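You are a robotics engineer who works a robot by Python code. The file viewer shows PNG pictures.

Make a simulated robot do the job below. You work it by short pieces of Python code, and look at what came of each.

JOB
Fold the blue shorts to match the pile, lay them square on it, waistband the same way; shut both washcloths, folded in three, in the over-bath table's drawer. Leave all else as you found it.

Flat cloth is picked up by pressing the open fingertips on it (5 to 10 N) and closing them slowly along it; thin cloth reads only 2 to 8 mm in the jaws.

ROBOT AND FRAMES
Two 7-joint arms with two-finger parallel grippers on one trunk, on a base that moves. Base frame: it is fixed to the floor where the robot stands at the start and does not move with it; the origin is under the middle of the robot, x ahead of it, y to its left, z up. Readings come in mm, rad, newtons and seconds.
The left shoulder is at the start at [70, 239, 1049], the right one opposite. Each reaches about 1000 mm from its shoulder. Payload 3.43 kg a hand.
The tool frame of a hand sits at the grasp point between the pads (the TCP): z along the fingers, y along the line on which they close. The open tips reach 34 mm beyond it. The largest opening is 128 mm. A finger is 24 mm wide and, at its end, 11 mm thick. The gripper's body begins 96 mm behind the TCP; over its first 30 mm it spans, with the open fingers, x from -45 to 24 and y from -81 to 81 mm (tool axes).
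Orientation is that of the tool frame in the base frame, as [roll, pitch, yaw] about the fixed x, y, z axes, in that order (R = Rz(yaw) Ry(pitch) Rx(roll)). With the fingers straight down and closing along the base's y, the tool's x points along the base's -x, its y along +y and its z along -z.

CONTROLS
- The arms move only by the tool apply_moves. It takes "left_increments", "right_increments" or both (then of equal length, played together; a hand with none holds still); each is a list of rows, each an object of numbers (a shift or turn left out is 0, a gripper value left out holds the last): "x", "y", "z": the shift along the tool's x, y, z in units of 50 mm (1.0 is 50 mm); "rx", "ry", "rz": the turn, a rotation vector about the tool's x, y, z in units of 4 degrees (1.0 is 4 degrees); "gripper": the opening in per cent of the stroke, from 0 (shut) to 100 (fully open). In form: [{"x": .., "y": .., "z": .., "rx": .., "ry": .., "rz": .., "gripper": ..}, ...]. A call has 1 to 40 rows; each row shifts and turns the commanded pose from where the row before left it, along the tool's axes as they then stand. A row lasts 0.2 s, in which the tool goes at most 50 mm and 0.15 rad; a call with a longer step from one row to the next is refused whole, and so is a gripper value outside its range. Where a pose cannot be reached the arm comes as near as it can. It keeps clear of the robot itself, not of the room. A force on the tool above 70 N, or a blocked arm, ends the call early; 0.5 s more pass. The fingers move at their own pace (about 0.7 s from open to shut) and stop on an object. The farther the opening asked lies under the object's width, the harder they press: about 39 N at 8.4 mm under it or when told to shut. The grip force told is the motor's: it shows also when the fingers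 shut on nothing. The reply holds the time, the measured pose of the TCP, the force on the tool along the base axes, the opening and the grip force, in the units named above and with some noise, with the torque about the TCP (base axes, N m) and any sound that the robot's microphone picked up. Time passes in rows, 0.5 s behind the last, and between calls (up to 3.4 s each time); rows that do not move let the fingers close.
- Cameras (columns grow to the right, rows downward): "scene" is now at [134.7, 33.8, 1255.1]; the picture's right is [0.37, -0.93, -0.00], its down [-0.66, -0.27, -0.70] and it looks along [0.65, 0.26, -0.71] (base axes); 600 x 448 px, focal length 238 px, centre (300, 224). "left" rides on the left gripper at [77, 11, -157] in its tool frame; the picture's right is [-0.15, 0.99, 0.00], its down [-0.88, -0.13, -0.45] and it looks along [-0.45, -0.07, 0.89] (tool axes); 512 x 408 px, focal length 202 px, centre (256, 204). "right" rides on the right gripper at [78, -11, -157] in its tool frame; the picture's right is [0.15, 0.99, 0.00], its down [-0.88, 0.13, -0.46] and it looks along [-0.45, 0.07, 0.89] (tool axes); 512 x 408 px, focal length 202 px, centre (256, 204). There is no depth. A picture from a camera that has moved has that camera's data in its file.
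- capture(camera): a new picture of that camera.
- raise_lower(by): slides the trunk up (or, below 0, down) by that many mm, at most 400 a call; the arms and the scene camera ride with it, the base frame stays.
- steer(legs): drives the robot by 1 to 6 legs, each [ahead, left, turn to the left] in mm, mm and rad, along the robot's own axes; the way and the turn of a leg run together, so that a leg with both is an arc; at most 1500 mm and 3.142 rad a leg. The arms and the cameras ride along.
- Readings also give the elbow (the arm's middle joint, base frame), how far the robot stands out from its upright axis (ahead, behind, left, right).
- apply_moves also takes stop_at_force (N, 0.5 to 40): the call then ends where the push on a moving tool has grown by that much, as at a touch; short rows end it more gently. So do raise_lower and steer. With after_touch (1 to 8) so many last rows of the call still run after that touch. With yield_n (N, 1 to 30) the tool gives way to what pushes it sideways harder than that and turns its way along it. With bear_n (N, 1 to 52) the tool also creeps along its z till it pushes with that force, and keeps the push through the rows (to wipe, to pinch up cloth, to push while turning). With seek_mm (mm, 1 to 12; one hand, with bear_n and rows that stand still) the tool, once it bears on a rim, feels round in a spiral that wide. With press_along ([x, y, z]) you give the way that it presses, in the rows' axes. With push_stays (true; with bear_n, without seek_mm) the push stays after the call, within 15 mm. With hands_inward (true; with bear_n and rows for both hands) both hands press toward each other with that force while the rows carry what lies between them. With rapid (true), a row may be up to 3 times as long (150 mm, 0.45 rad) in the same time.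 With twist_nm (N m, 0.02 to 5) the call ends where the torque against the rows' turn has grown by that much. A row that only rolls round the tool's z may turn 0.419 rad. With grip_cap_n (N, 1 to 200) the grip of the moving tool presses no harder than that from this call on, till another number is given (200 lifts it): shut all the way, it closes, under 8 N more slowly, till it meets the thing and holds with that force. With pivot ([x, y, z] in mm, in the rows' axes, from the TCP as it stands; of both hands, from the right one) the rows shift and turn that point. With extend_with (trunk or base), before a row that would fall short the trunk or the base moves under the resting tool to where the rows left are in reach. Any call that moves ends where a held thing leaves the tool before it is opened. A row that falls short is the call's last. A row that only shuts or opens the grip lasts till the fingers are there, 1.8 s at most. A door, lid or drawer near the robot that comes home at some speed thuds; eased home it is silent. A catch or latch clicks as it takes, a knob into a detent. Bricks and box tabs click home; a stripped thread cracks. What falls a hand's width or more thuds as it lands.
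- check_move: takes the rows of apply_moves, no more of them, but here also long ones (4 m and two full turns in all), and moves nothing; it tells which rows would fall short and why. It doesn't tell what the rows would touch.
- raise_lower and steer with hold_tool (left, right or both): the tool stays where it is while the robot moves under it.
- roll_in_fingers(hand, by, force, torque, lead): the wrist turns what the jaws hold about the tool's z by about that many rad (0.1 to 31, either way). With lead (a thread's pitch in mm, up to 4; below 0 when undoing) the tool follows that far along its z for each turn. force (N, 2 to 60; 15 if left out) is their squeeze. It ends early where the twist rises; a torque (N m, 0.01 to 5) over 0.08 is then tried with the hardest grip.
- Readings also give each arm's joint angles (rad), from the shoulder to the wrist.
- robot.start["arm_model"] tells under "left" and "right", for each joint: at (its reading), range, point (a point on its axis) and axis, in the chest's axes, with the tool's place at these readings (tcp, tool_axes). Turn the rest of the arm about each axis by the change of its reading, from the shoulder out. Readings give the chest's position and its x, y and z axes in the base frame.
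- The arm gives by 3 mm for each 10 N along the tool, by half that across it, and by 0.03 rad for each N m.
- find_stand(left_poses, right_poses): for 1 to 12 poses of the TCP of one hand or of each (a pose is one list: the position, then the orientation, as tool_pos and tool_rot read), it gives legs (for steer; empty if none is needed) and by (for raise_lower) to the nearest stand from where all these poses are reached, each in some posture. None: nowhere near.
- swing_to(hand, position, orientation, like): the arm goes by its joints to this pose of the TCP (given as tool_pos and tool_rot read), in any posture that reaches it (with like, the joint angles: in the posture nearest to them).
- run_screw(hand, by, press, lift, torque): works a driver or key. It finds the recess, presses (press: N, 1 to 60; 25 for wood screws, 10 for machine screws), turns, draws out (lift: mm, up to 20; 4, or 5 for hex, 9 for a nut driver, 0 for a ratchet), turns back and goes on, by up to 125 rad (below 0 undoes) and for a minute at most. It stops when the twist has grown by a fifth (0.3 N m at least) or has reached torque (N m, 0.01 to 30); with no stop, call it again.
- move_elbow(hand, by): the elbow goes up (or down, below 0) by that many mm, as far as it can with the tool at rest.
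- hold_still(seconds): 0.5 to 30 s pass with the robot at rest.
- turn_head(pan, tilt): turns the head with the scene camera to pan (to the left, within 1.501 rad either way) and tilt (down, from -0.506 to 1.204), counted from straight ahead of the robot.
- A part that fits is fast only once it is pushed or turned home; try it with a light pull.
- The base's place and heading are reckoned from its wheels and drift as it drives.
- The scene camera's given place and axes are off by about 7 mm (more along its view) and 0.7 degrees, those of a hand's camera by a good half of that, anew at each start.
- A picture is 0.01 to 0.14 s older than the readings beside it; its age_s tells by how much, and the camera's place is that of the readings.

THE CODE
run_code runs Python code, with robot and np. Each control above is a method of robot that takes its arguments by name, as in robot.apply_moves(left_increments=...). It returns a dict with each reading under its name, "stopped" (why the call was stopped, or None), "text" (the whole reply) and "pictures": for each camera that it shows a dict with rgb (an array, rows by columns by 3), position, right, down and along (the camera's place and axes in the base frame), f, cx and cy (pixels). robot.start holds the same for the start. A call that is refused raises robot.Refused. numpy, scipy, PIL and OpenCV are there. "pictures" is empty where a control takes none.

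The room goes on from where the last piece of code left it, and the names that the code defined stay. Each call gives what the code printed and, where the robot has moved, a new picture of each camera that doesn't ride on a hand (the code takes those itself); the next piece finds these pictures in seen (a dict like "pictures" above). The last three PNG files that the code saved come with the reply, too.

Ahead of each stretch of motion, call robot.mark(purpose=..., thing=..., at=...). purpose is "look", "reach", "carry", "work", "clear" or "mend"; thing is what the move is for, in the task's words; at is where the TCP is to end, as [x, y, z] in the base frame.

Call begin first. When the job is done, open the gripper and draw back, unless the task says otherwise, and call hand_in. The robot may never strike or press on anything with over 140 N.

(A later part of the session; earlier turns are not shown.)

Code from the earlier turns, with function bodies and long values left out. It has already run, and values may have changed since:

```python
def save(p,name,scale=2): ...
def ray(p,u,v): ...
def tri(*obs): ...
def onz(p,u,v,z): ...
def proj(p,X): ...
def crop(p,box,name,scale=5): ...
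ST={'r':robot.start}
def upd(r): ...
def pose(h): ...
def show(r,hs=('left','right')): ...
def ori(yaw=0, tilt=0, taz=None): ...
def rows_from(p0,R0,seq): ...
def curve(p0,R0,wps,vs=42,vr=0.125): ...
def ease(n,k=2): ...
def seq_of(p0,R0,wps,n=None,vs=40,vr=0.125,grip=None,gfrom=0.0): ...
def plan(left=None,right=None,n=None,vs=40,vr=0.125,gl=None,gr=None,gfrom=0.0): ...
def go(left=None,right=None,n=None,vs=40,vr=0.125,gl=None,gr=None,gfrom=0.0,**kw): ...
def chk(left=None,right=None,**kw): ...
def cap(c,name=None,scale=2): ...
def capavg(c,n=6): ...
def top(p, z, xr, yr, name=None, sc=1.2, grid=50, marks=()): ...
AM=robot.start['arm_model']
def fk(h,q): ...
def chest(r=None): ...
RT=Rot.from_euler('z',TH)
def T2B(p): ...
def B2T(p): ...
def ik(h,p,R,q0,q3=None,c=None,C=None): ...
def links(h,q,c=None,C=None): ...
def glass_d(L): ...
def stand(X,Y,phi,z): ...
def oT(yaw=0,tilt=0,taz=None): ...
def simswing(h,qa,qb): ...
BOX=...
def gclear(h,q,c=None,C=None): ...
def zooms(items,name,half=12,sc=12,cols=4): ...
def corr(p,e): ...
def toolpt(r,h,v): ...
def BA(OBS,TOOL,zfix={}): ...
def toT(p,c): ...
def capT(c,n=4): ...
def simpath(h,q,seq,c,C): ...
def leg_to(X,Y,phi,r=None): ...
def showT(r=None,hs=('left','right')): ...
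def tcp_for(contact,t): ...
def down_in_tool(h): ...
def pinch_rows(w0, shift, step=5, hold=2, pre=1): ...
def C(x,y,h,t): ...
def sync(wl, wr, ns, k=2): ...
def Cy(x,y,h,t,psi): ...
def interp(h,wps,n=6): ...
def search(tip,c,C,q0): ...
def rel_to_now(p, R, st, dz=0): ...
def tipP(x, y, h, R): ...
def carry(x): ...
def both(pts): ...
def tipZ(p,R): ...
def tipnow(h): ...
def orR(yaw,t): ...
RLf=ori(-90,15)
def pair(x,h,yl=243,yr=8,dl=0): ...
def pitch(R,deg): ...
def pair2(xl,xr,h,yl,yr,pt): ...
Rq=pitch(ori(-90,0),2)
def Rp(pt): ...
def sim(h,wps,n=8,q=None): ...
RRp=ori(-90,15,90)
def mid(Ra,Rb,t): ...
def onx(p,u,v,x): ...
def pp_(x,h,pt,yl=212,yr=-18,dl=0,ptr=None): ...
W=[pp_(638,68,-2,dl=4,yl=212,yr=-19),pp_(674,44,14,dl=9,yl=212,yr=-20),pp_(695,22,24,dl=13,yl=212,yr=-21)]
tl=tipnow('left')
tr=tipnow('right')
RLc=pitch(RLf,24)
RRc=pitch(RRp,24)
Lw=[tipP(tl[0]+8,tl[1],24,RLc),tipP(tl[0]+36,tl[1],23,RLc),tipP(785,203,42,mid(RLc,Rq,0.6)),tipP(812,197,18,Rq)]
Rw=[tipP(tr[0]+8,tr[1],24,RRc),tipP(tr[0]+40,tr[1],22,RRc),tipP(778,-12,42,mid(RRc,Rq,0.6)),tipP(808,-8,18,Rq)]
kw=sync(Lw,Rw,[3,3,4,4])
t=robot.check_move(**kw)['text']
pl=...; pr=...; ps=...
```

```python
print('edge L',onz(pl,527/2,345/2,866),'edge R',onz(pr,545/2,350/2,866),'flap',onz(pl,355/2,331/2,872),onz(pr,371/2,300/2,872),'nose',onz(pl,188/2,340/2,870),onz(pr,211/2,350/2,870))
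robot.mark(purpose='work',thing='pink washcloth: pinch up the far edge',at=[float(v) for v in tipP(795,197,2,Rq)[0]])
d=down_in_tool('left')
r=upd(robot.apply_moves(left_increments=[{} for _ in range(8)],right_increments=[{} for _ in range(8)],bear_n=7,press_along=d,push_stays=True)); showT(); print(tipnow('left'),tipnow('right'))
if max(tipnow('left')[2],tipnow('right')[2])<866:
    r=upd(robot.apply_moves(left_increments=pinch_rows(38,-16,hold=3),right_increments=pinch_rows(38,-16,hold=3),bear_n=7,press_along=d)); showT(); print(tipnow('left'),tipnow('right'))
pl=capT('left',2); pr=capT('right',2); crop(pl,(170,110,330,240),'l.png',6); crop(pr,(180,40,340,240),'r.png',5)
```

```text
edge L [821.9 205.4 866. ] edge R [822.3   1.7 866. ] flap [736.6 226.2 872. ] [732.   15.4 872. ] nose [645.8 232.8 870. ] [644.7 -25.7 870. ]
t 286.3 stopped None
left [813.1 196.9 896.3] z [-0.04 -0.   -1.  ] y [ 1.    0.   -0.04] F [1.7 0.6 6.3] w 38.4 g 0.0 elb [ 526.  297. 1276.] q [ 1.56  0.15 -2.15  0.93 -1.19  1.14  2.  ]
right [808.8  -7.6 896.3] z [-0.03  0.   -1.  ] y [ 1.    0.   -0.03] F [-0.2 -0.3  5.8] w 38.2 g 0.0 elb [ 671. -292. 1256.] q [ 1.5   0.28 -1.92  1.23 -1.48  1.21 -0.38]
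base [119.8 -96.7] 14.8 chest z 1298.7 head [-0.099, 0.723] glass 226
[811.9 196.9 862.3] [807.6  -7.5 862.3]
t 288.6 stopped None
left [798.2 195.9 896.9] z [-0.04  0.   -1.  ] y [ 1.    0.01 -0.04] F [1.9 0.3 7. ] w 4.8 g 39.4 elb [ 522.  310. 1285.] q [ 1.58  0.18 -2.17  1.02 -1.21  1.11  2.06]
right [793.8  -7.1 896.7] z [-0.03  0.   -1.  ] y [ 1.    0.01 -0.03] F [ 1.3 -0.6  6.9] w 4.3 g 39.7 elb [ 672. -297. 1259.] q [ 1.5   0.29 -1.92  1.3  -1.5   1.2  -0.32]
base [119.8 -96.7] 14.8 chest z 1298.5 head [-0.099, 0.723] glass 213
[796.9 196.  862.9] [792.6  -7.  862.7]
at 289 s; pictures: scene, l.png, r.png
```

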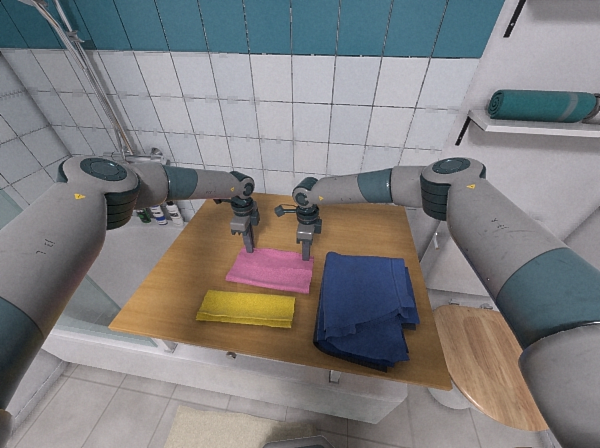

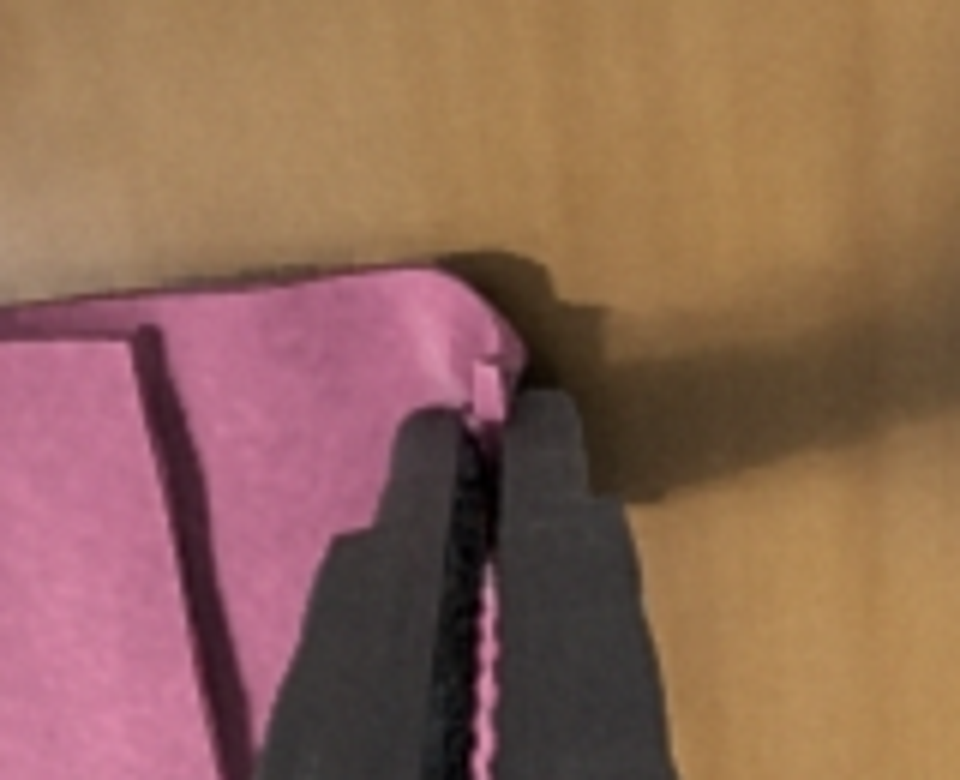

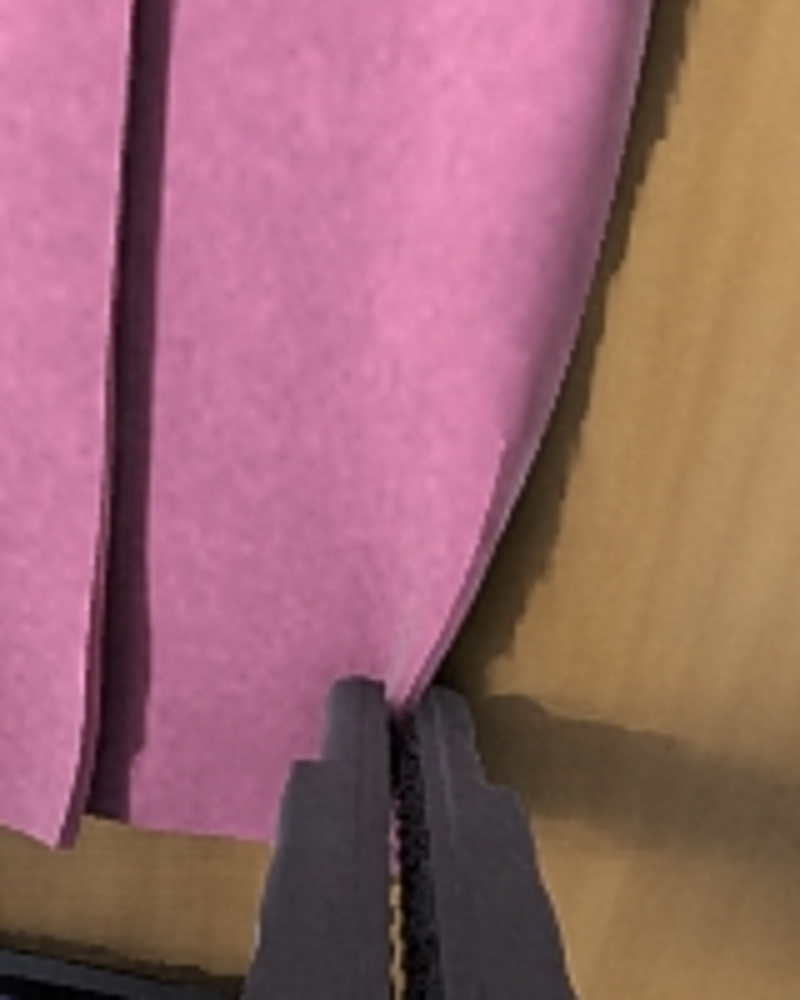

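```python
E_=822
prof=[(45,35,-8),(85,54,-24),(119,46,-36),(136,27,-40)]
Lw=[tipP(E_-a+2,196,h,Rp(pt)) for a,h,pt in prof]; Rw=[tipP(E_-a-2,-8,h,Rp(pt)) for a,h,pt in prof]
sim('left',Lw,n=2)
kw=sync(Lw,Rw,[3,3,3,2]); t=robot.check_move(**kw)['text']; print(t)
if 'every row' in t:
    robot.mark(purpose='work',thing='pink washcloth: fold the second third',at=[float(v) for v in Lw[-1][0]])
    r=upd(robot.apply_moves(**kw)); showT(); print(tipnow('left'),tipnow('right'))
    ps=capT('scene',2); pl=capT('left',2); pr=capT('right',2)
    top(ps,872,(560,900),(-100,300),'t.png',sc=2.4); crop(pl,(170,110,330,240),'l.png',6); crop(pr,(180,20,340,240),'r.png',5)
```

```text
0 [ 1.65  0.25 -2.2   1.21 -1.29  1.    2.19] e 0.0 margin 0.37 2 elb [ 512.  335. 1312.] wr [ 774.  196. 1150.] glass 188
1 [ 1.72  0.3  -2.24  1.39 -1.39  0.89  2.33] e 0.0 margin 0.33 2 elb [ 500.  355. 1340.] wr [ 741.  196. 1164.] glass 169
2 [ 1.8   0.35 -2.33  1.63 -1.65  0.74  2.64] e 0.0 margin 0.24 2 elb [ 484.  376. 1370.] wr [ 685.  196. 1166.] glass 152
3 [ 1.83  0.41 -2.36  1.83 -2.03  0.71  2.99] e 0.0 margin 0.01 6 elb [ 467.  397. 1381.] wr [ 629.  196. 1163.] glass 138
4 [ 1.78  0.48 -2.33  1.95 -2.33  0.79  3.21] e 0.0 margin -0.21 6 elb [ 453.  420. 1360.] wr [ 587.  196. 1146.] glass 124
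5 [ 1.71  0.55 -2.3   2.06 -2.59  0.91  3.35] e 0.0 margin -0.34 6 elb [ 438.  442. 1331.] wr [ 546.  196. 1126.] glass 118
6 [ 1.67  0.57 -2.29  2.08 -2.68  0.95  3.39] e 0.0 margin -0.39 6 elb [ 434.  448. 1314.] wr [ 530.  196. 1111.] glass 117
7 [ 1.62  0.59 -2.29  2.11 -2.78  0.99  3.43] e 0.0 margin -0.42 6 elb [ 429.  454. 1297.] wr [ 514.  196. 1096.] glass 118
every row is in reach
t 292.4 stopped None
left [665.  196.7 910.3] z [ 0.65 -0.   -0.76] y [ 0.76 -0.    0.65] F [ 2.4  1.6 -0.1] w 4.6 g 39.0 elb [ 364.  488. 1182.] q [ 1.24  0.74 -1.78  2.12 -2.73  1.16  3.  ]
right [660.4  -7.8 911.8] z [ 0.64 -0.   -0.77] y [ 0.77 -0.    0.64] F [-0.3  0.   0.1] w 4.1 g 38.4 elb [ 668. -247. 1271.] q [ 1.55  0.17 -2.18  2.09 -2.44  1.56  0.85]
base [119.8 -96.7] 14.8 chest z 1298.3 head [-0.099, 0.723] glass 159
[687.  196.6 884.3] [682.2  -7.9 885.7]
at 292 s; pictures: scene, t.png, l.png, r.png
```

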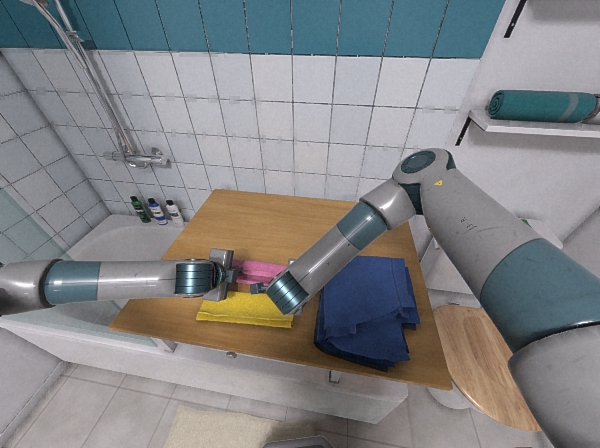

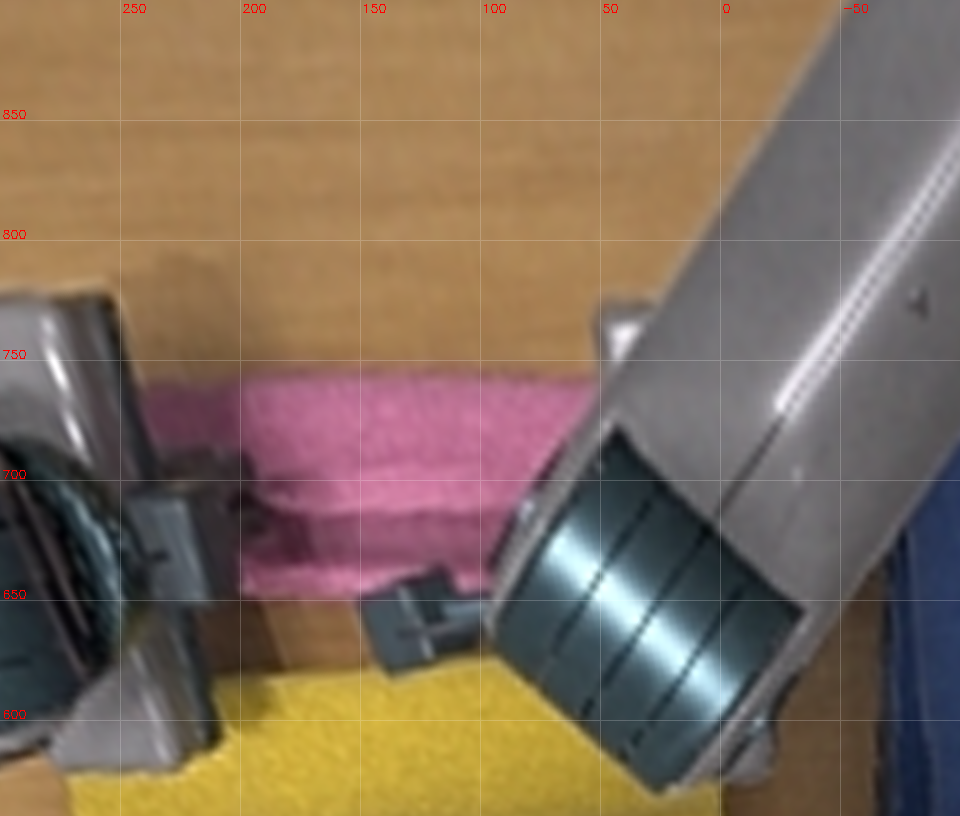

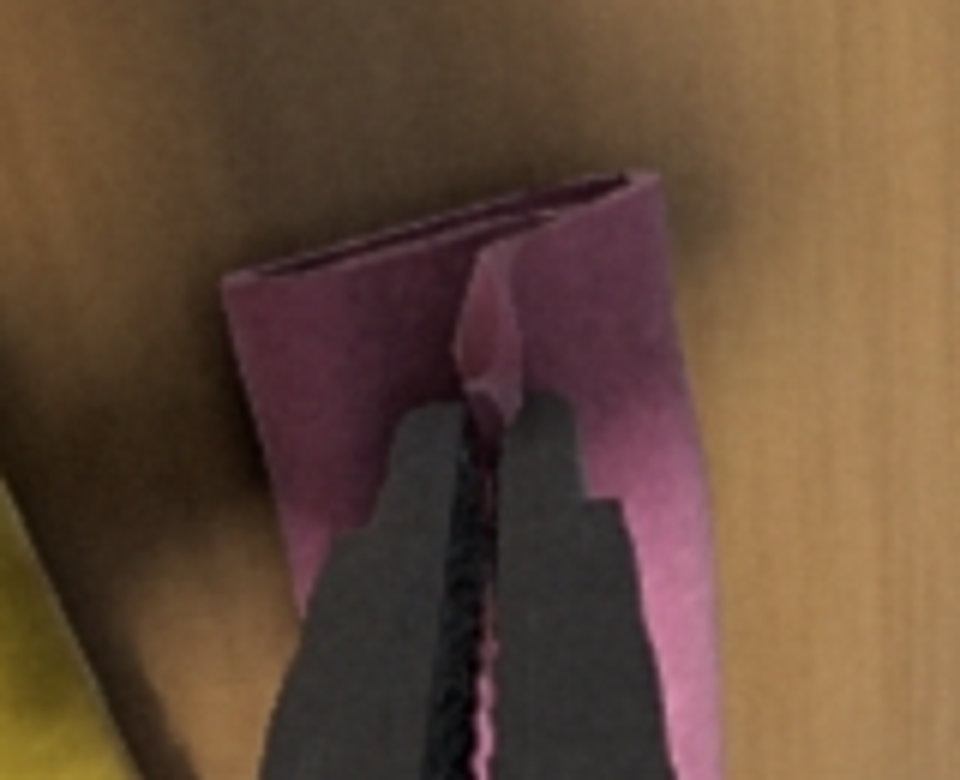

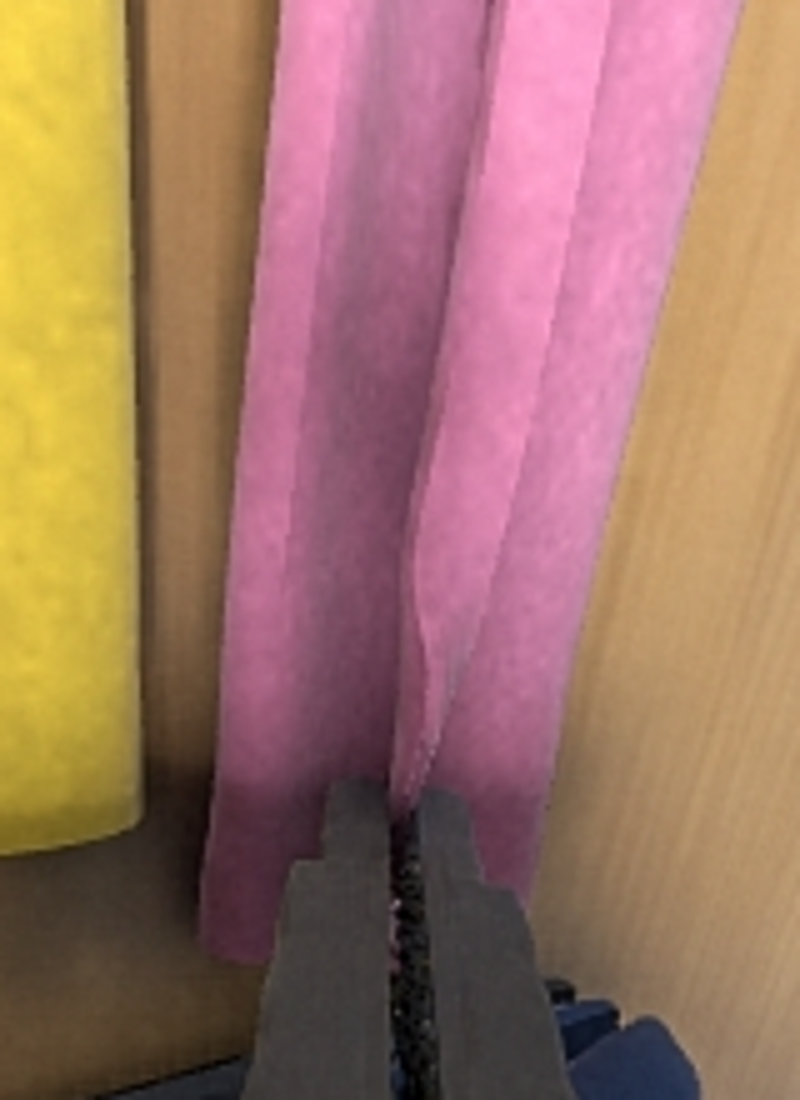

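```python
print(ST['r']['text'][-1500:])
print({k:v for k,v in ST['r'].items() if 'stand' in k or 'out' in k})
save(pl,'l.png',2); save(pr,'r.png',2)
for nm in ('t1','t3','t5','t6','t7','t8','t9'):
    p=globals()[nm]
    if isinstance(p,dict): print(nm,np.round(p['position']),np.round(p['along'],2))
```

```text
time: 292.4
left_tool_pos: [639.9, 267.4, 910.3]
left_tool_rot: [2.44, 0.002, 1.677]
left_wrist_force: [2.2, 1.8, -0.1]
left_moment: [-0.28, 0.4, -0.22]
left_width: 4.6
left_grasp_force: 39.0
left_joint angles: [1.237, 0.735, -1.777, 2.115, -2.733, 1.161, 3.004]
left_elbow: [309.0, 524.0, 1182.0]
right_tool_pos: [657.4, 63.6, 911.8]
right_tool_rot: [2.445, 0.002, 1.676]
right_wrist_force: [-0.3, 0.0, 0.1]
right_moment: [-0.03, 0.17, 0.03]
right_width: 4.1
right_grasp_force: 38.4
right_joint angles: [1.55, 0.168, -2.185, 2.086, -2.436, 1.557, 0.85]
right_elbow: [691.0, -173.0, 1271.0]
left joints allow a turn about the tool's z of: [6.283, -0.873]
right joints allow a turn about the tool's z of: [2.793, -4.189]
trunk travel left (down, up): [-778.0, 162.0]
robot x, y, heading: [129.5, -83.2, 0.367]
stands out: [640.0, 300.0, 580.0, 360.0]
chest position: [130.1, -81.8, 1298.3]
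chest axes: [[0.934, 0.3572, -0.0042], [-0.3572, 0.934, -0.0008], [0.0036, 0.0023, 1.0]]
head pan, tilt: [-0.099, 0.723]
{"left joints allow a turn about the tool's z of": [6.283, -0.873], "right joints allow a turn about the tool's z of": [2.793, -4.189], 'stands out': [640.0, 300.0, 580.0, 360.0]}
t1 [ 132.   18. 1256.] [ 0.67  0.19 -0.72]
t3 [ 134.   -5. 1507.] [ 0.69  0.01 -0.72]
t5 [ 138.   -4. 1505.] [ 0.69  0.01 -0.73]
t6 [ 302.   40. 1413.] [ 0.73  0.12 -0.67]
t7 [  67.   37. 1412.] [ 0.73  0.12 -0.67]
t8 [ 253.  -71. 1512.] [ 0.73  0.12 -0.67]
t9 [ 253.  -70. 1512.] [ 0.73  0.12 -0.67]
at 292 s; pictures: l.png, r.png
```

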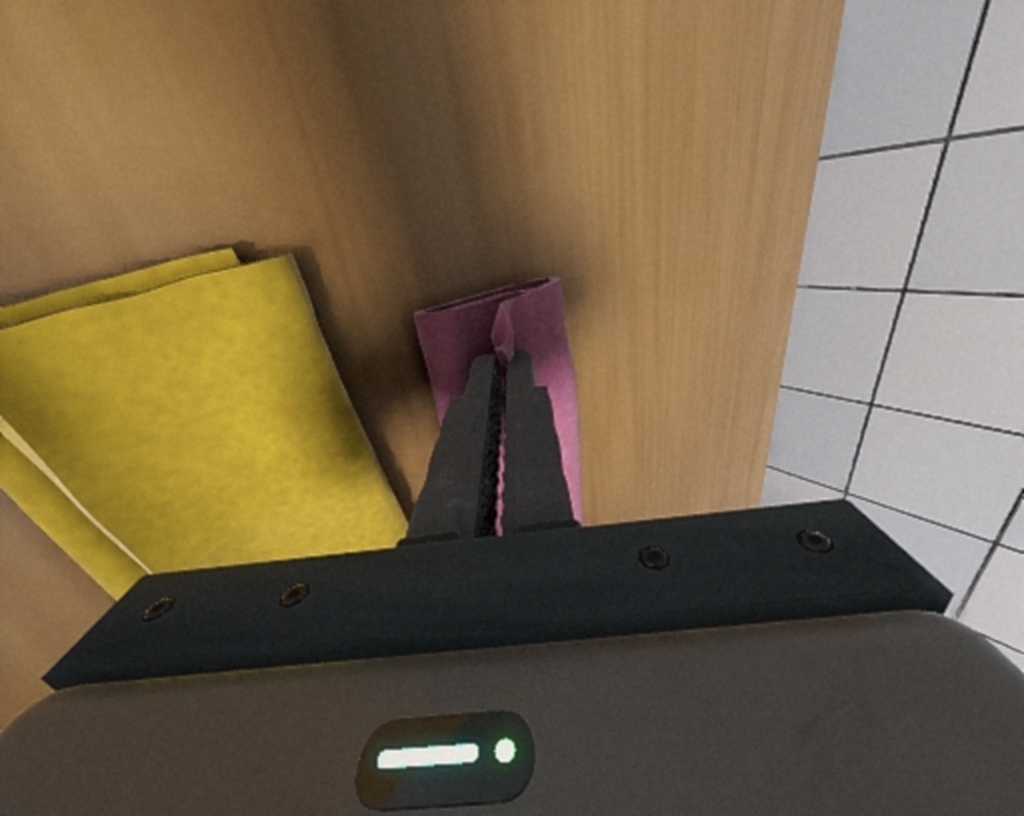

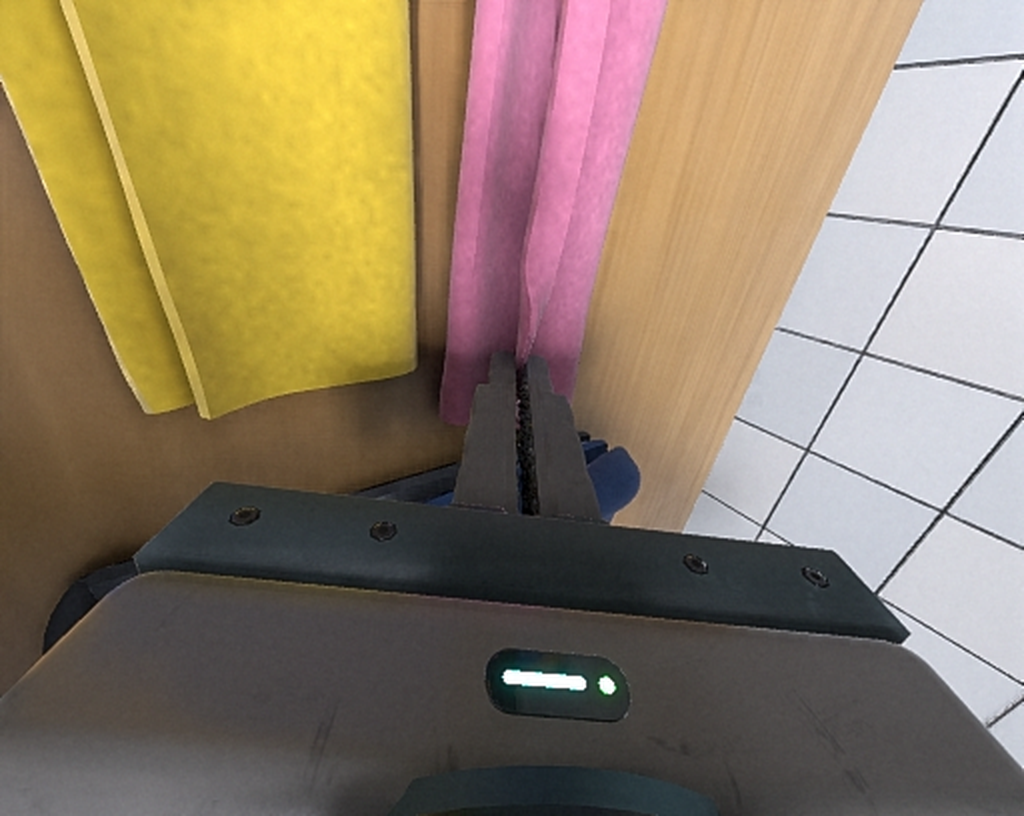

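```python
tl=tipnow('left'); tr=tipnow('right')
R=Rp(-38)
Lw=[tipP(tl[0]-8,196,27,R),tipP(tl[0]-38,196,25,R)]
Rw=[tipP(tr[0]-8,-9,27,R),tipP(tr[0]-34,-12,26,R)]
kw=sync(Lw,Rw,[3,4])
for h in ('left','right'):
    for i,row in enumerate(kw[h+'_increments']):
        row['gripper']=float(min(22,10+6*i)/1.28)
t=robot.check_move(**kw)['text']; print(t)
if 'every row' in t:
    robot.mark(purpose='work',thing='pink washcloth: lay the second flap flat',at=[float(v) for v in Lw[-1][0]])
    r=upd(robot.apply_moves(**kw)); showT()
    ps=capT('scene',3); pl=capT('left',2); pr=capT('right',2)
    crop(pl,(170,110,330,240),'l.png',6); crop(pr,(180,20,340,240),'r.png',5); top(ps,872,(480,820),(-100,320),'t.png',sc=2.4)
```

```text
every row is in reach
t 294.7 stopped None
left [627.8 196.2 914.4] z [ 0.61 -0.   -0.79] y [ 0.79 -0.    0.61] F [ 2.5  1.8 -0.1] w 21.6 g 0.3 elb [ 319.  491. 1124.] q [ 1.    0.78 -1.48  2.22 -2.71  1.31  2.82]
right [627.7 -12.2 915. ] z [ 0.62 -0.   -0.79] y [ 0.79 -0.    0.62] F [-0.4 -0.1  0.4] w 22.1 g 0.1 elb [ 667. -240. 1267.] q [ 1.54  0.15 -2.17  2.16 -2.41  1.61  0.9 ]
base [119.8 -96.7] 14.8 chest z 1297.7 head [-0.099, 0.723] glass 195
at 295 s; pictures: scene, l.png, r.png, t.png
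```

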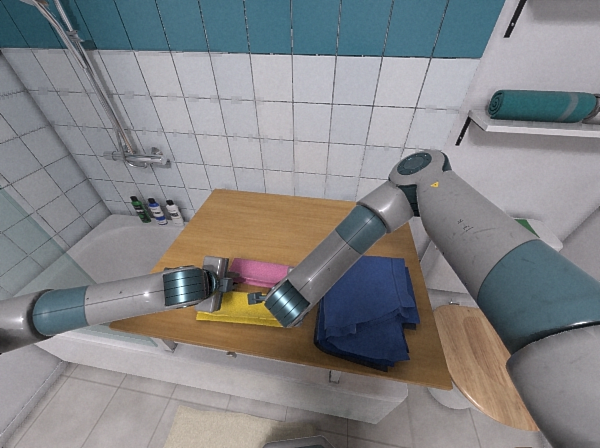

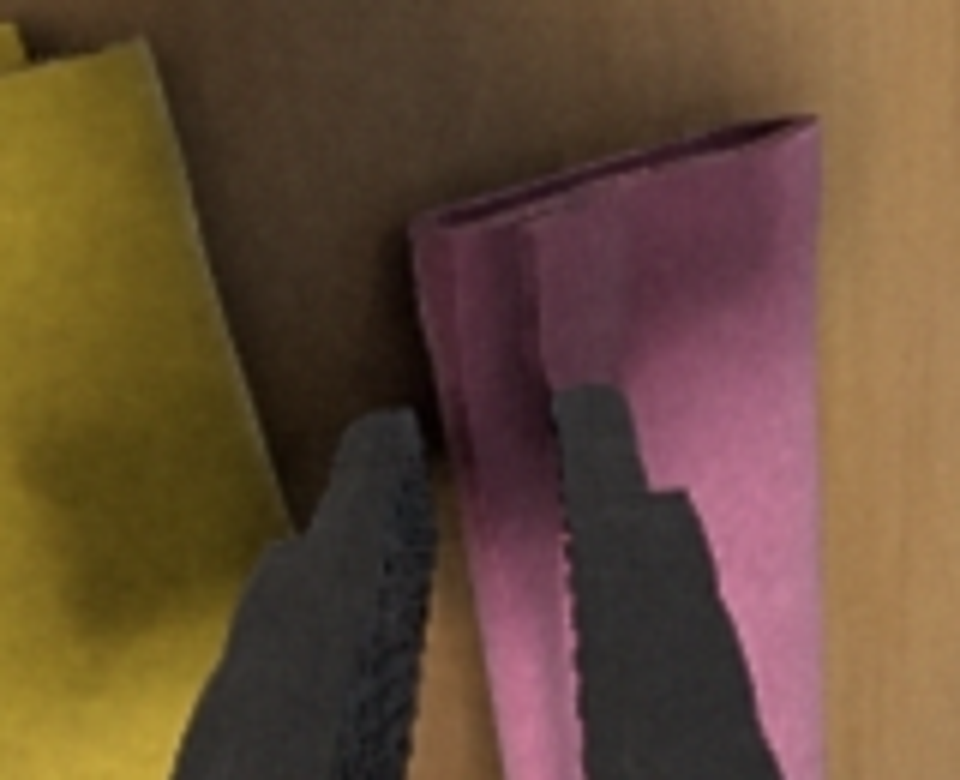

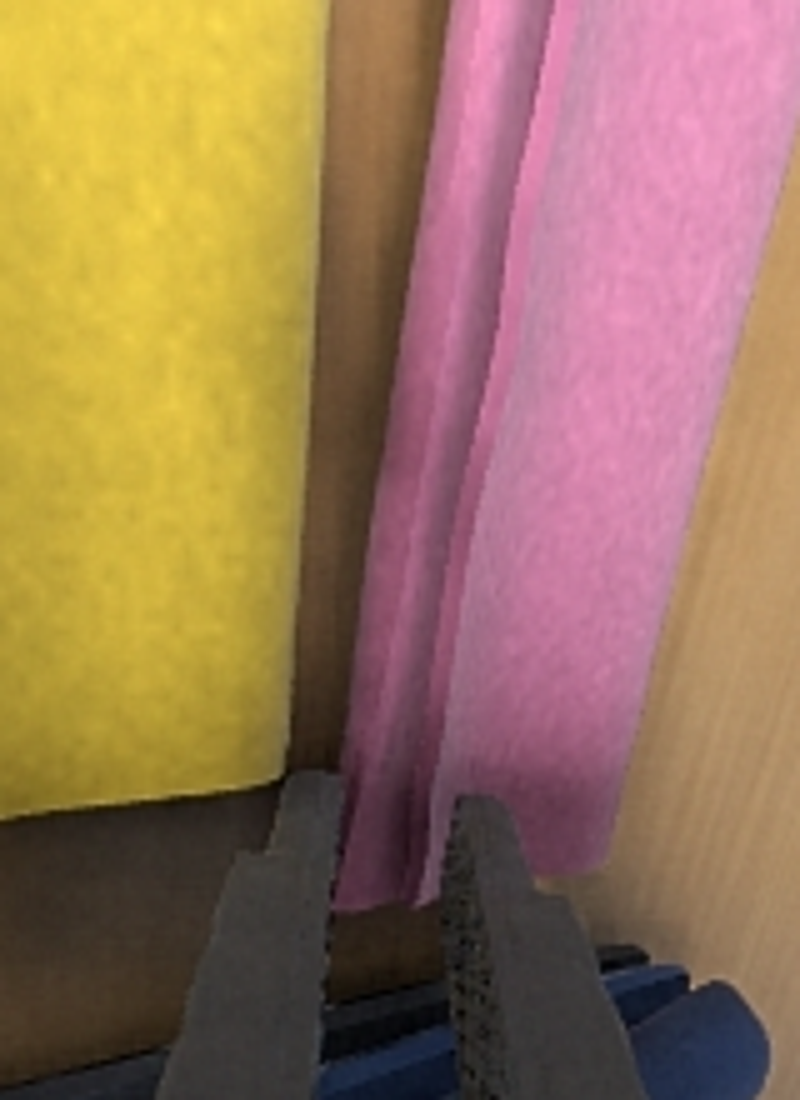

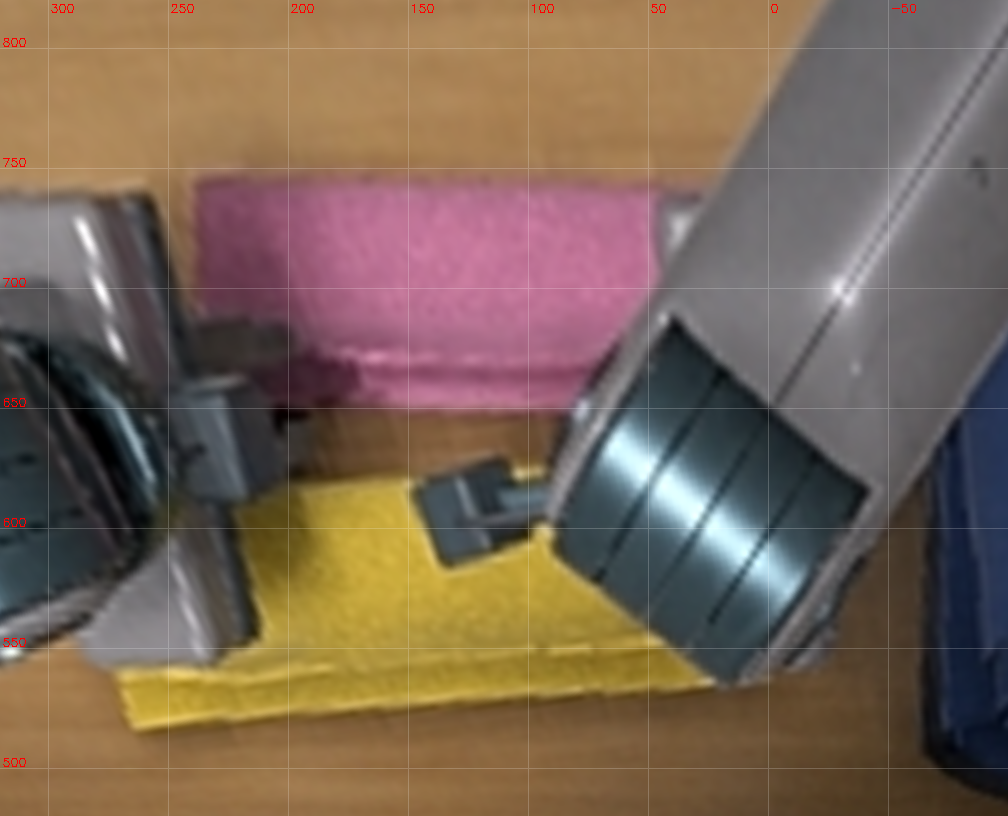

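```python
K=np.array([479,166,777.])
for nm in ('t1','t7'):
    p=globals()[nm]; u,v=proj(p,K); print(nm,u,v)
    crop(p,(int(u-130),int(v-60),int(u+130),int(v+70)),nm+'.png',5)
u,v=proj(ps,K); print(u,v); crop(ps,(int(u-130),int(v-60),int(u+130),int(v+70)),'s.png',5)
```

```text
t1 280.9549614044981 249.16505117391176
t7 280.69335512643863 283.80707870484235
231.49650879162448 353.1725045920738
at 295 s; pictures: t1.png, t7.png, s.png
```

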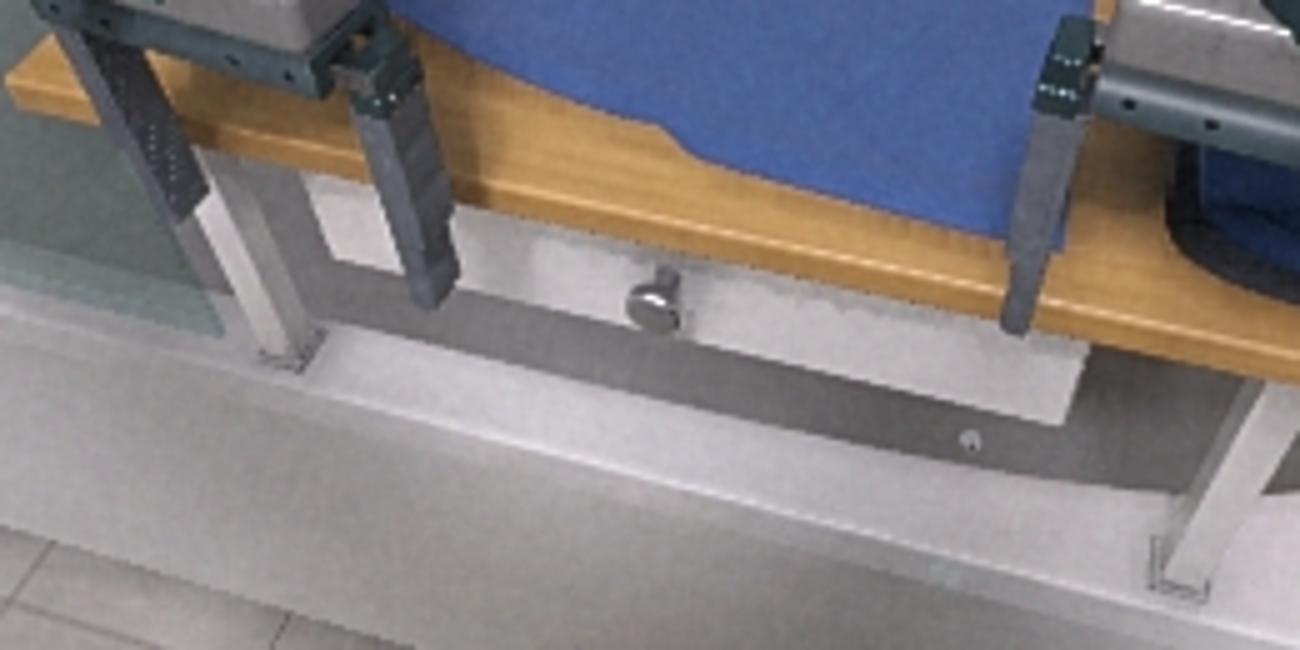

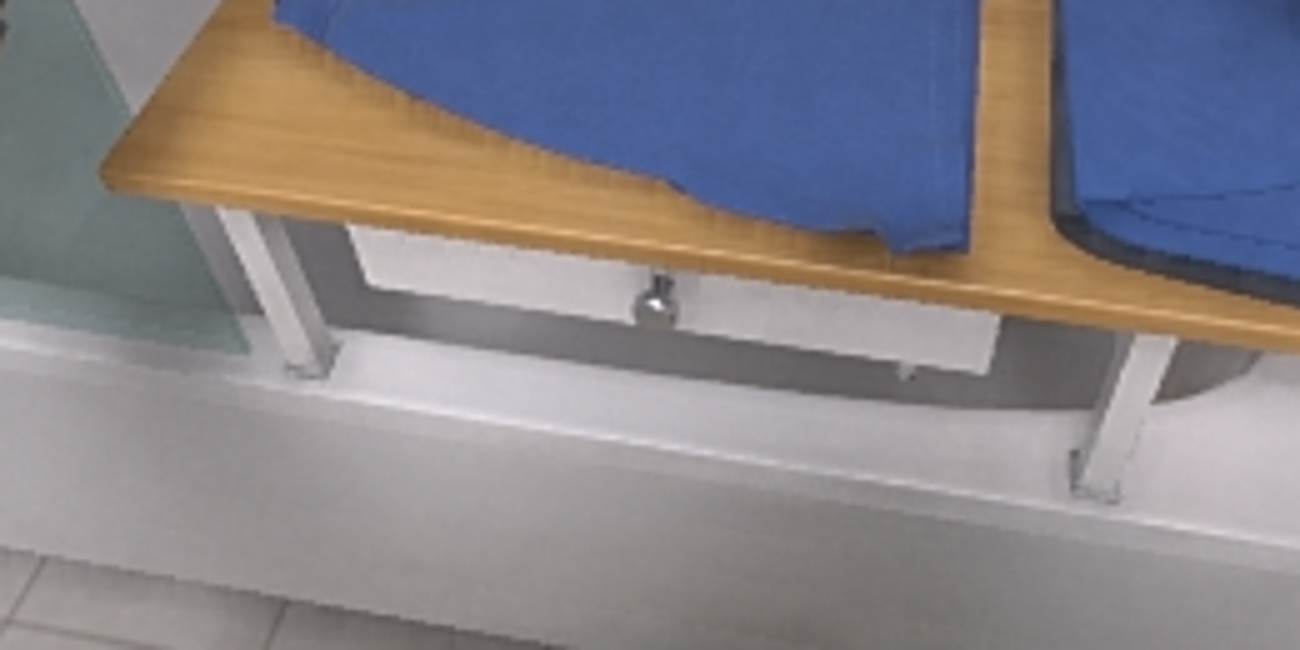

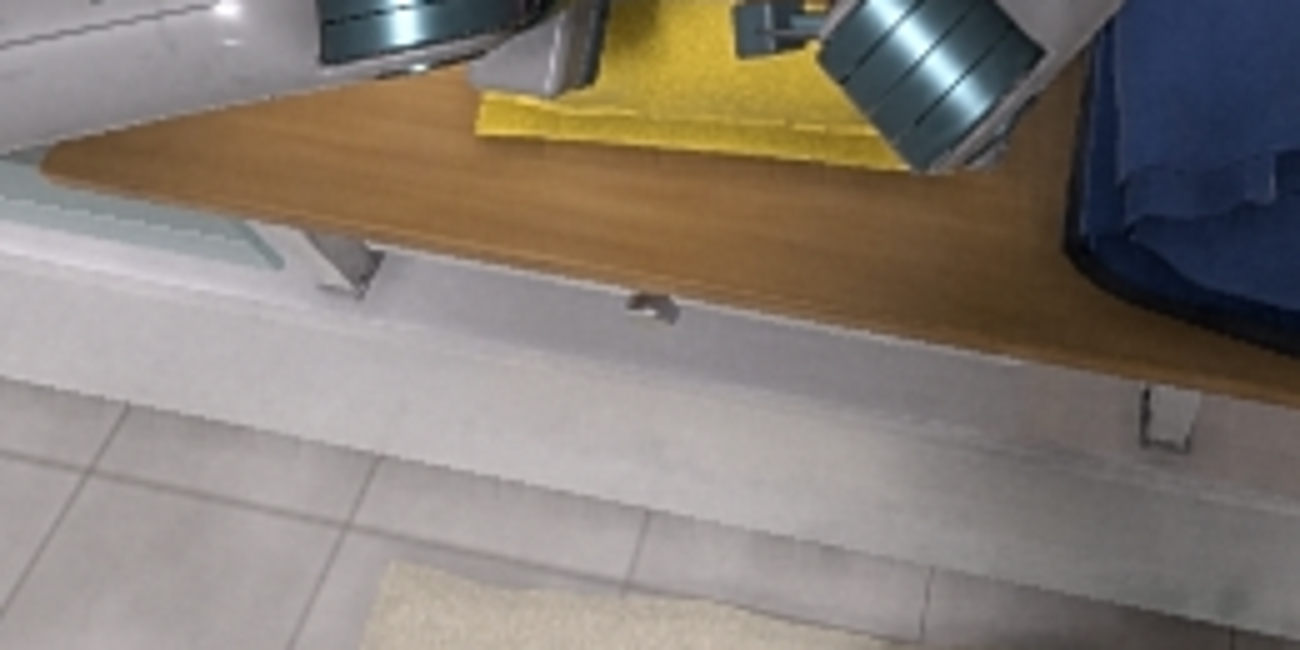

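```python
rng=np.random.default_rng(0)
def sols(h,wp,c,C,N=14):
    rg=np.array(AM[h]['range']); out=[]
    for q3 in (-2.2,-1.8,-1.4,-1.0,-0.6,-0.2):
        found=[]
        for q5,q6 in ((0.5,-1),(2.2,-1),(-2.2,-1),(-1,1),(-2.4,1),(1.5,1)):
            q0=np.array([0.8,0.7,q3,1.8,q5,q6,0.])
            for q7 in (-1.5,1.5):
                q0[6]=q7
                q,e=ik(h,wp[0],wp[1],q0,q3=q3,c=c,C=C)
                if e<1 and abs(q[2]-q3)<0.02 and not any(np.abs(q-f).max()<0.1 for f in found): found.append(q)
        out+=found
    return out
def tcpZ(p,R): return (T2B(np.array(p,float)),RT*R)
c0,C0=chest()
for nm,(c,C) in (('now',(c0,C0)),('back',stand(0,-100,10,1298))):
    for lab,wp in (('knob',tcpZ([462,166,790],ori(180,60,0))),('pulled',tcpZ([190,166,790],ori(180,60,0)))):
        print(nm,lab)
        for q in sols('left',wp,c,C):
            L=links('left',q,c,C); print('  ',q.round(2),B2T(L[1]).round(),glass_d(L))
```

```text
now knob
   [ 0.81  0.74 -2.2   2.2  -0.71 -1.47 -1.22] [ 276.  471. 1054.] 254
   [ 0.81  0.74 -2.2   2.2   2.43  1.48  1.93] [ 276.  470. 1054.] 254
   [ 0.51  0.84 -1.8   2.2  -0.75 -1.28 -1.43] [ 188.  476. 1024.] 339
   [ 0.51  0.84 -1.8   2.2   2.39  1.28  1.71] [ 188.  476. 1024.] 339
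   [ 0.2   0.84 -1.4   2.2  -0.74 -1.11 -1.64] [111. 458. 997.] 362
   [ 0.2   0.84 -1.4   2.2   2.4   1.11  1.51] [111. 457. 996.] 362
   [-0.11  0.76 -1.    2.2  -0.69 -0.92 -1.88] [ 36. 414. 969.] 362
   [-0.11  0.76 -1.    2.2   2.45  0.93  1.26] [ 36. 414. 969.] 362
   [-0.38  0.56 -0.6   2.2  -0.51 -0.72 -2.29] [-38. 327. 941.] 362
   [-0.38  0.55 -0.6   2.2   2.63  0.72  0.85] [-38. 326. 941.] 362
now pulled
   [ 0.16  0.93 -2.2   2.2  -1.36 -1.63 -1.25] [  65.  475. 1021.] 461
   [ 0.16  0.93 -2.2   2.2   1.78  1.63  1.9 ] [  65.  475. 1021.] 461
   [-0.14  1.01 -1.8   2.2  -1.43 -1.4  -1.29] [  -6.  475. 1046.] 489
   [-0.14  1.01 -1.8   2.2   1.72  1.4   1.85] [  -6.  474. 1046.] 489
   [-0.46  1.01 -1.4   2.2  -1.48 -1.2  -1.31] [ -68.  460. 1067.] 489
   [-0.46  1.01 -1.4   2.2   1.66  1.2   1.83] [ -68.  459. 1067.] 489
   [-0.76  0.95 -1.    2.2  -1.53 -0.97 -1.33] [-130.  428. 1088.] 489
   [-0.76  0.94 -1.    2.2   1.61  0.97  1.81] [-131.  427. 1088.] 489
   [-1.03  0.77 -0.6   2.2  -1.62 -0.67 -1.33] [-200.  363. 1111.] 489
   [-1.03  0.77 -0.6   2.2   1.52  0.67  1.82] [-201.  362. 1111.] 489
back knob
   [ 1.    0.7  -2.2   2.06 -0.51 -1.37 -1.09] [ 255.  447. 1097.] 280
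   [ 1.    0.7  -2.2   2.06  2.64  1.37  2.05] [ 255.  446. 1097.] 280
   [ 0.71  0.8  -1.8   2.06 -0.55 -1.22 -1.35] [ 176.  462. 1050.] 352
   [ 0.71  0.8  -1.8   2.06  2.6   1.22  1.79] [ 176.  462. 1050.] 352
   [ 0.41  0.8  -1.4   2.06 -0.55 -1.08 -1.6 ] [ 105.  451. 1007.] 362
   [ 0.41  0.8  -1.4   2.06  2.6   1.09  1.55] [ 105.  451. 1007.] 362
   [ 0.11  0.72 -1.    2.06 -0.5  -0.94 -1.88] [ 35. 414. 964.] 362
   [ 0.11  0.72 -1.    2.06  2.64  0.94  1.26] [ 35. 414. 963.] 362
   [-0.14  0.52 -0.6   2.06 -0.36 -0.79 -2.31] [-35. 336. 918.] 362
   [-0.14  0.52 -0.6   2.06  2.78  0.79  0.83] [-35. 335. 918.] 362
   [-0.3   0.16 -0.21  2.06 -0.03 -0.69 -3.  ] [-79. 193. 884.] 361
back pulled
   [ 0.4   0.89 -2.2   2.26 -1.11 -1.64 -1.23] [  63.  474. 1024.] 464
   [ 0.4   0.89 -2.2   2.26  2.03  1.64  1.91] [  63.  474. 1024.] 464
   [ 0.09  0.97 -1.8   2.26 -1.17 -1.42 -1.33] [ -17.  481. 1032.] 489
   [ 0.09  0.97 -1.8   2.26  1.97  1.42  1.81] [ -17.  480. 1032.] 489
   [-0.23  0.98 -1.4   2.26 -1.2  -1.21 -1.42] [ -87.  469. 1039.] 489
   [-0.23  0.98 -1.4   2.26  1.95  1.21  1.72] [ -87.  469. 1039.] 489
   [-0.54  0.91 -1.    2.26 -1.21 -0.99 -1.52] [-159.  440. 1044.] 489
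   [-0.54  0.91 -1.    2.26  1.93  0.99  1.63] [-160.  439. 1044.] 489
   [-0.81  0.72 -0.6   2.26 -1.18 -0.69 -1.67] [-241.  374. 1049.] 489
   [-0.81  0.72 -0.6   2.26  1.97  0.69  1.47] [-241.  374. 1049.] 489
   [-0.99  0.36 -0.2   2.26 -0.75 -0.28 -2.27] [-314.  234. 1049.] 489
   [-0.99  0.36 -0.2   2.26  2.39  0.28  0.87] [-314.  234. 1049.] 489
at 295 s; pictures: none, as the robot has not moved
```

```python
print(BOX)
c,C=chest()
RK=ori(0,60,0)
def bodypts(h,q):
    p,R,pts,_=fk(h,q); p=C@p+c; R=C@R
    loc=np.array([[0,20,34],[0,-20,34],[-45,81,-96],[-45,-81,-96],[24,81,-96],[24,-81,-96],[100,11,-157],[0,0,-239]])
    return np.array([B2T(p+R@x) for x in loc])
def swsim(qa,qb,n=10):
    for t in np.linspace(0,1,n+1):
        q=qa+(qb-qa)*t; Pp=bodypts('left',q); L=links('left',q,c,C)
        over=[x[2] for x in Pp if x[0]>435]
        print(round(t,1),'tip',Pp[:2].mean(0).round(),'cam',Pp[6].round(),'wr',Pp[7].round(),'low over table',round(min(over)) if over else None,'elb',B2T(L[1]).round())
qn=np.array(ST['r']['left_joint angles'])
lift=tipZ([620,200,985],Rp(-36))
qa=simpath('left',qn,interp('left',[lift],6),c,C)[-1][0]; print(qa.round(2))
for tgt in (tipZ([400,175,850],RK),tipZ([410,175,900],RK)):
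    qb,e=ik('left',tgt[0],tgt[1],np.array([0.3,0.9,-1.5,2.3,-0.8,-1.2,1.6]),q3=-1.4); print(qb.round(2),e)
    swsim(qa,qb)
```

```text
[[ -45 -100 -150]
 [ -45 -100  -96]
 [ -45  100 -150]
 [ -45  100  -96]
 [  35 -100 -150]
 [  35 -100  -96]
 [  35  100 -150]
 [  35  100  -96]
 [ -12  -76   34]
 [ -12   76   34]
 [  12  -76   34]
 [  12   76   34]
 [ 105    0 -160]]
[ 1.16  0.83 -1.4   2.38 -2.46  1.48  2.83]
[ 0.01  1.   -1.4   2.5  -0.88 -1.23  1.44] 1.3999112106431576e-11
0.0 tip [620. 200. 985.] cam [ 517.  300. 1146.] wr [ 460.  200. 1206.] low over table 973 elb [ 328.  510. 1177.]
0.1 tip [559. 115. 937.] cam [ 510.  269. 1080.] wr [ 443.  202. 1169.] low over table 928 elb [ 308.  510. 1148.]
0.2 tip [494.  38. 928.] cam [ 488.  231. 1025.] wr [ 423.  203. 1134.] low over table 920 elb [ 284.  509. 1121.]
0.3 tip [443. -21. 951.] cam [457. 192. 986.] wr [ 399.  203. 1102.] low over table 959 elb [ 258.  507. 1098.]
0.4 tip [416. -56. 992.] cam [425. 158. 962.] wr [ 371.  201. 1072.] low over table 998 elb [ 230.  505. 1078.]
0.5 tip [ 417.  -63. 1030.] cam [396. 136. 948.] wr [ 341.  199. 1047.] low over table 1035 elb [ 200.  502. 1062.]
0.6 tip [ 438.  -44. 1049.] cam [370. 126. 935.] wr [ 308.  195. 1026.] low over table 1023 elb [ 169.  499. 1049.]
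0.7 tip [ 463.   -3. 1037.] cam [342. 131. 917.] wr [ 273.  191. 1009.] low over table 1036 elb [ 137.  496. 1041.]
0.8 tip [474.  52. 992.] cam [306. 145. 895.] wr [236. 186. 997.] low over table 989 elb [ 106.  492. 1037.]
0.9 tip [456. 114. 924.] cam [253. 165. 872.] wr [200. 180. 989.] low over table 921 elb [  74.  489. 1036.]
1.0 tip [400. 175. 850.] cam [185. 186. 859.] wr [164. 175. 986.] low over table None elb [  44.  486. 1040.]
[ 0.02  1.02 -1.4   2.51 -0.98 -1.2   1.48] 30.34549257705872
0.0 tip [620. 200. 985.] cam [ 517.  300. 1146.] wr [ 460.  200. 1206.] low over table 973 elb [ 328.  510. 1177.]
0.1 tip [561. 117. 939.] cam [ 510.  270. 1082.] wr [ 443.  202. 1169.] low over table 929 elb [ 307.  510. 1148.]
0.2 tip [498.  42. 929.] cam [ 489.  233. 1028.] wr [ 422.  204. 1135.] low over table 920 elb [ 283.  510. 1122.]
0.3 tip [446. -17. 951.] cam [459. 195. 989.] wr [ 398.  204. 1104.] low over table 958 elb [ 257.  509. 1099.]
0.4 tip [418. -52. 990.] cam [427. 162. 966.] wr [ 370.  203. 1075.] low over table 997 elb [ 229.  507. 1080.]
0.5 tip [ 415.  -61. 1030.] cam [398. 140. 952.] wr [ 340.  201. 1050.] low over table 1040 elb [ 199.  505. 1065.]
0.6 tip [ 433.  -43. 1053.] cam [372. 130. 940.] wr [ 307.  198. 1030.] low over table 1031 elb [ 168.  502. 1053.]
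0.7 tip [ 457.   -4. 1048.] cam [346. 134. 925.] wr [ 272.  194. 1014.] low over table 1048 elb [ 137.  499. 1046.]
0.8 tip [ 472.   51. 1012.] cam [312. 148. 905.] wr [ 237.  190. 1002.] low over table 1010 elb [ 106.  496. 1042.]
0.9 tip [461. 113. 952.] cam [264. 168. 883.] wr [201. 185. 995.] low over table 950 elb [  75.  493. 1042.]
1.0 tip [415. 176. 882.] cam [200. 190. 868.] wr [165. 180. 993.] low over table None elb [  46.  490. 1045.]
at 295 s; pictures: none, as the robot has not moved
```

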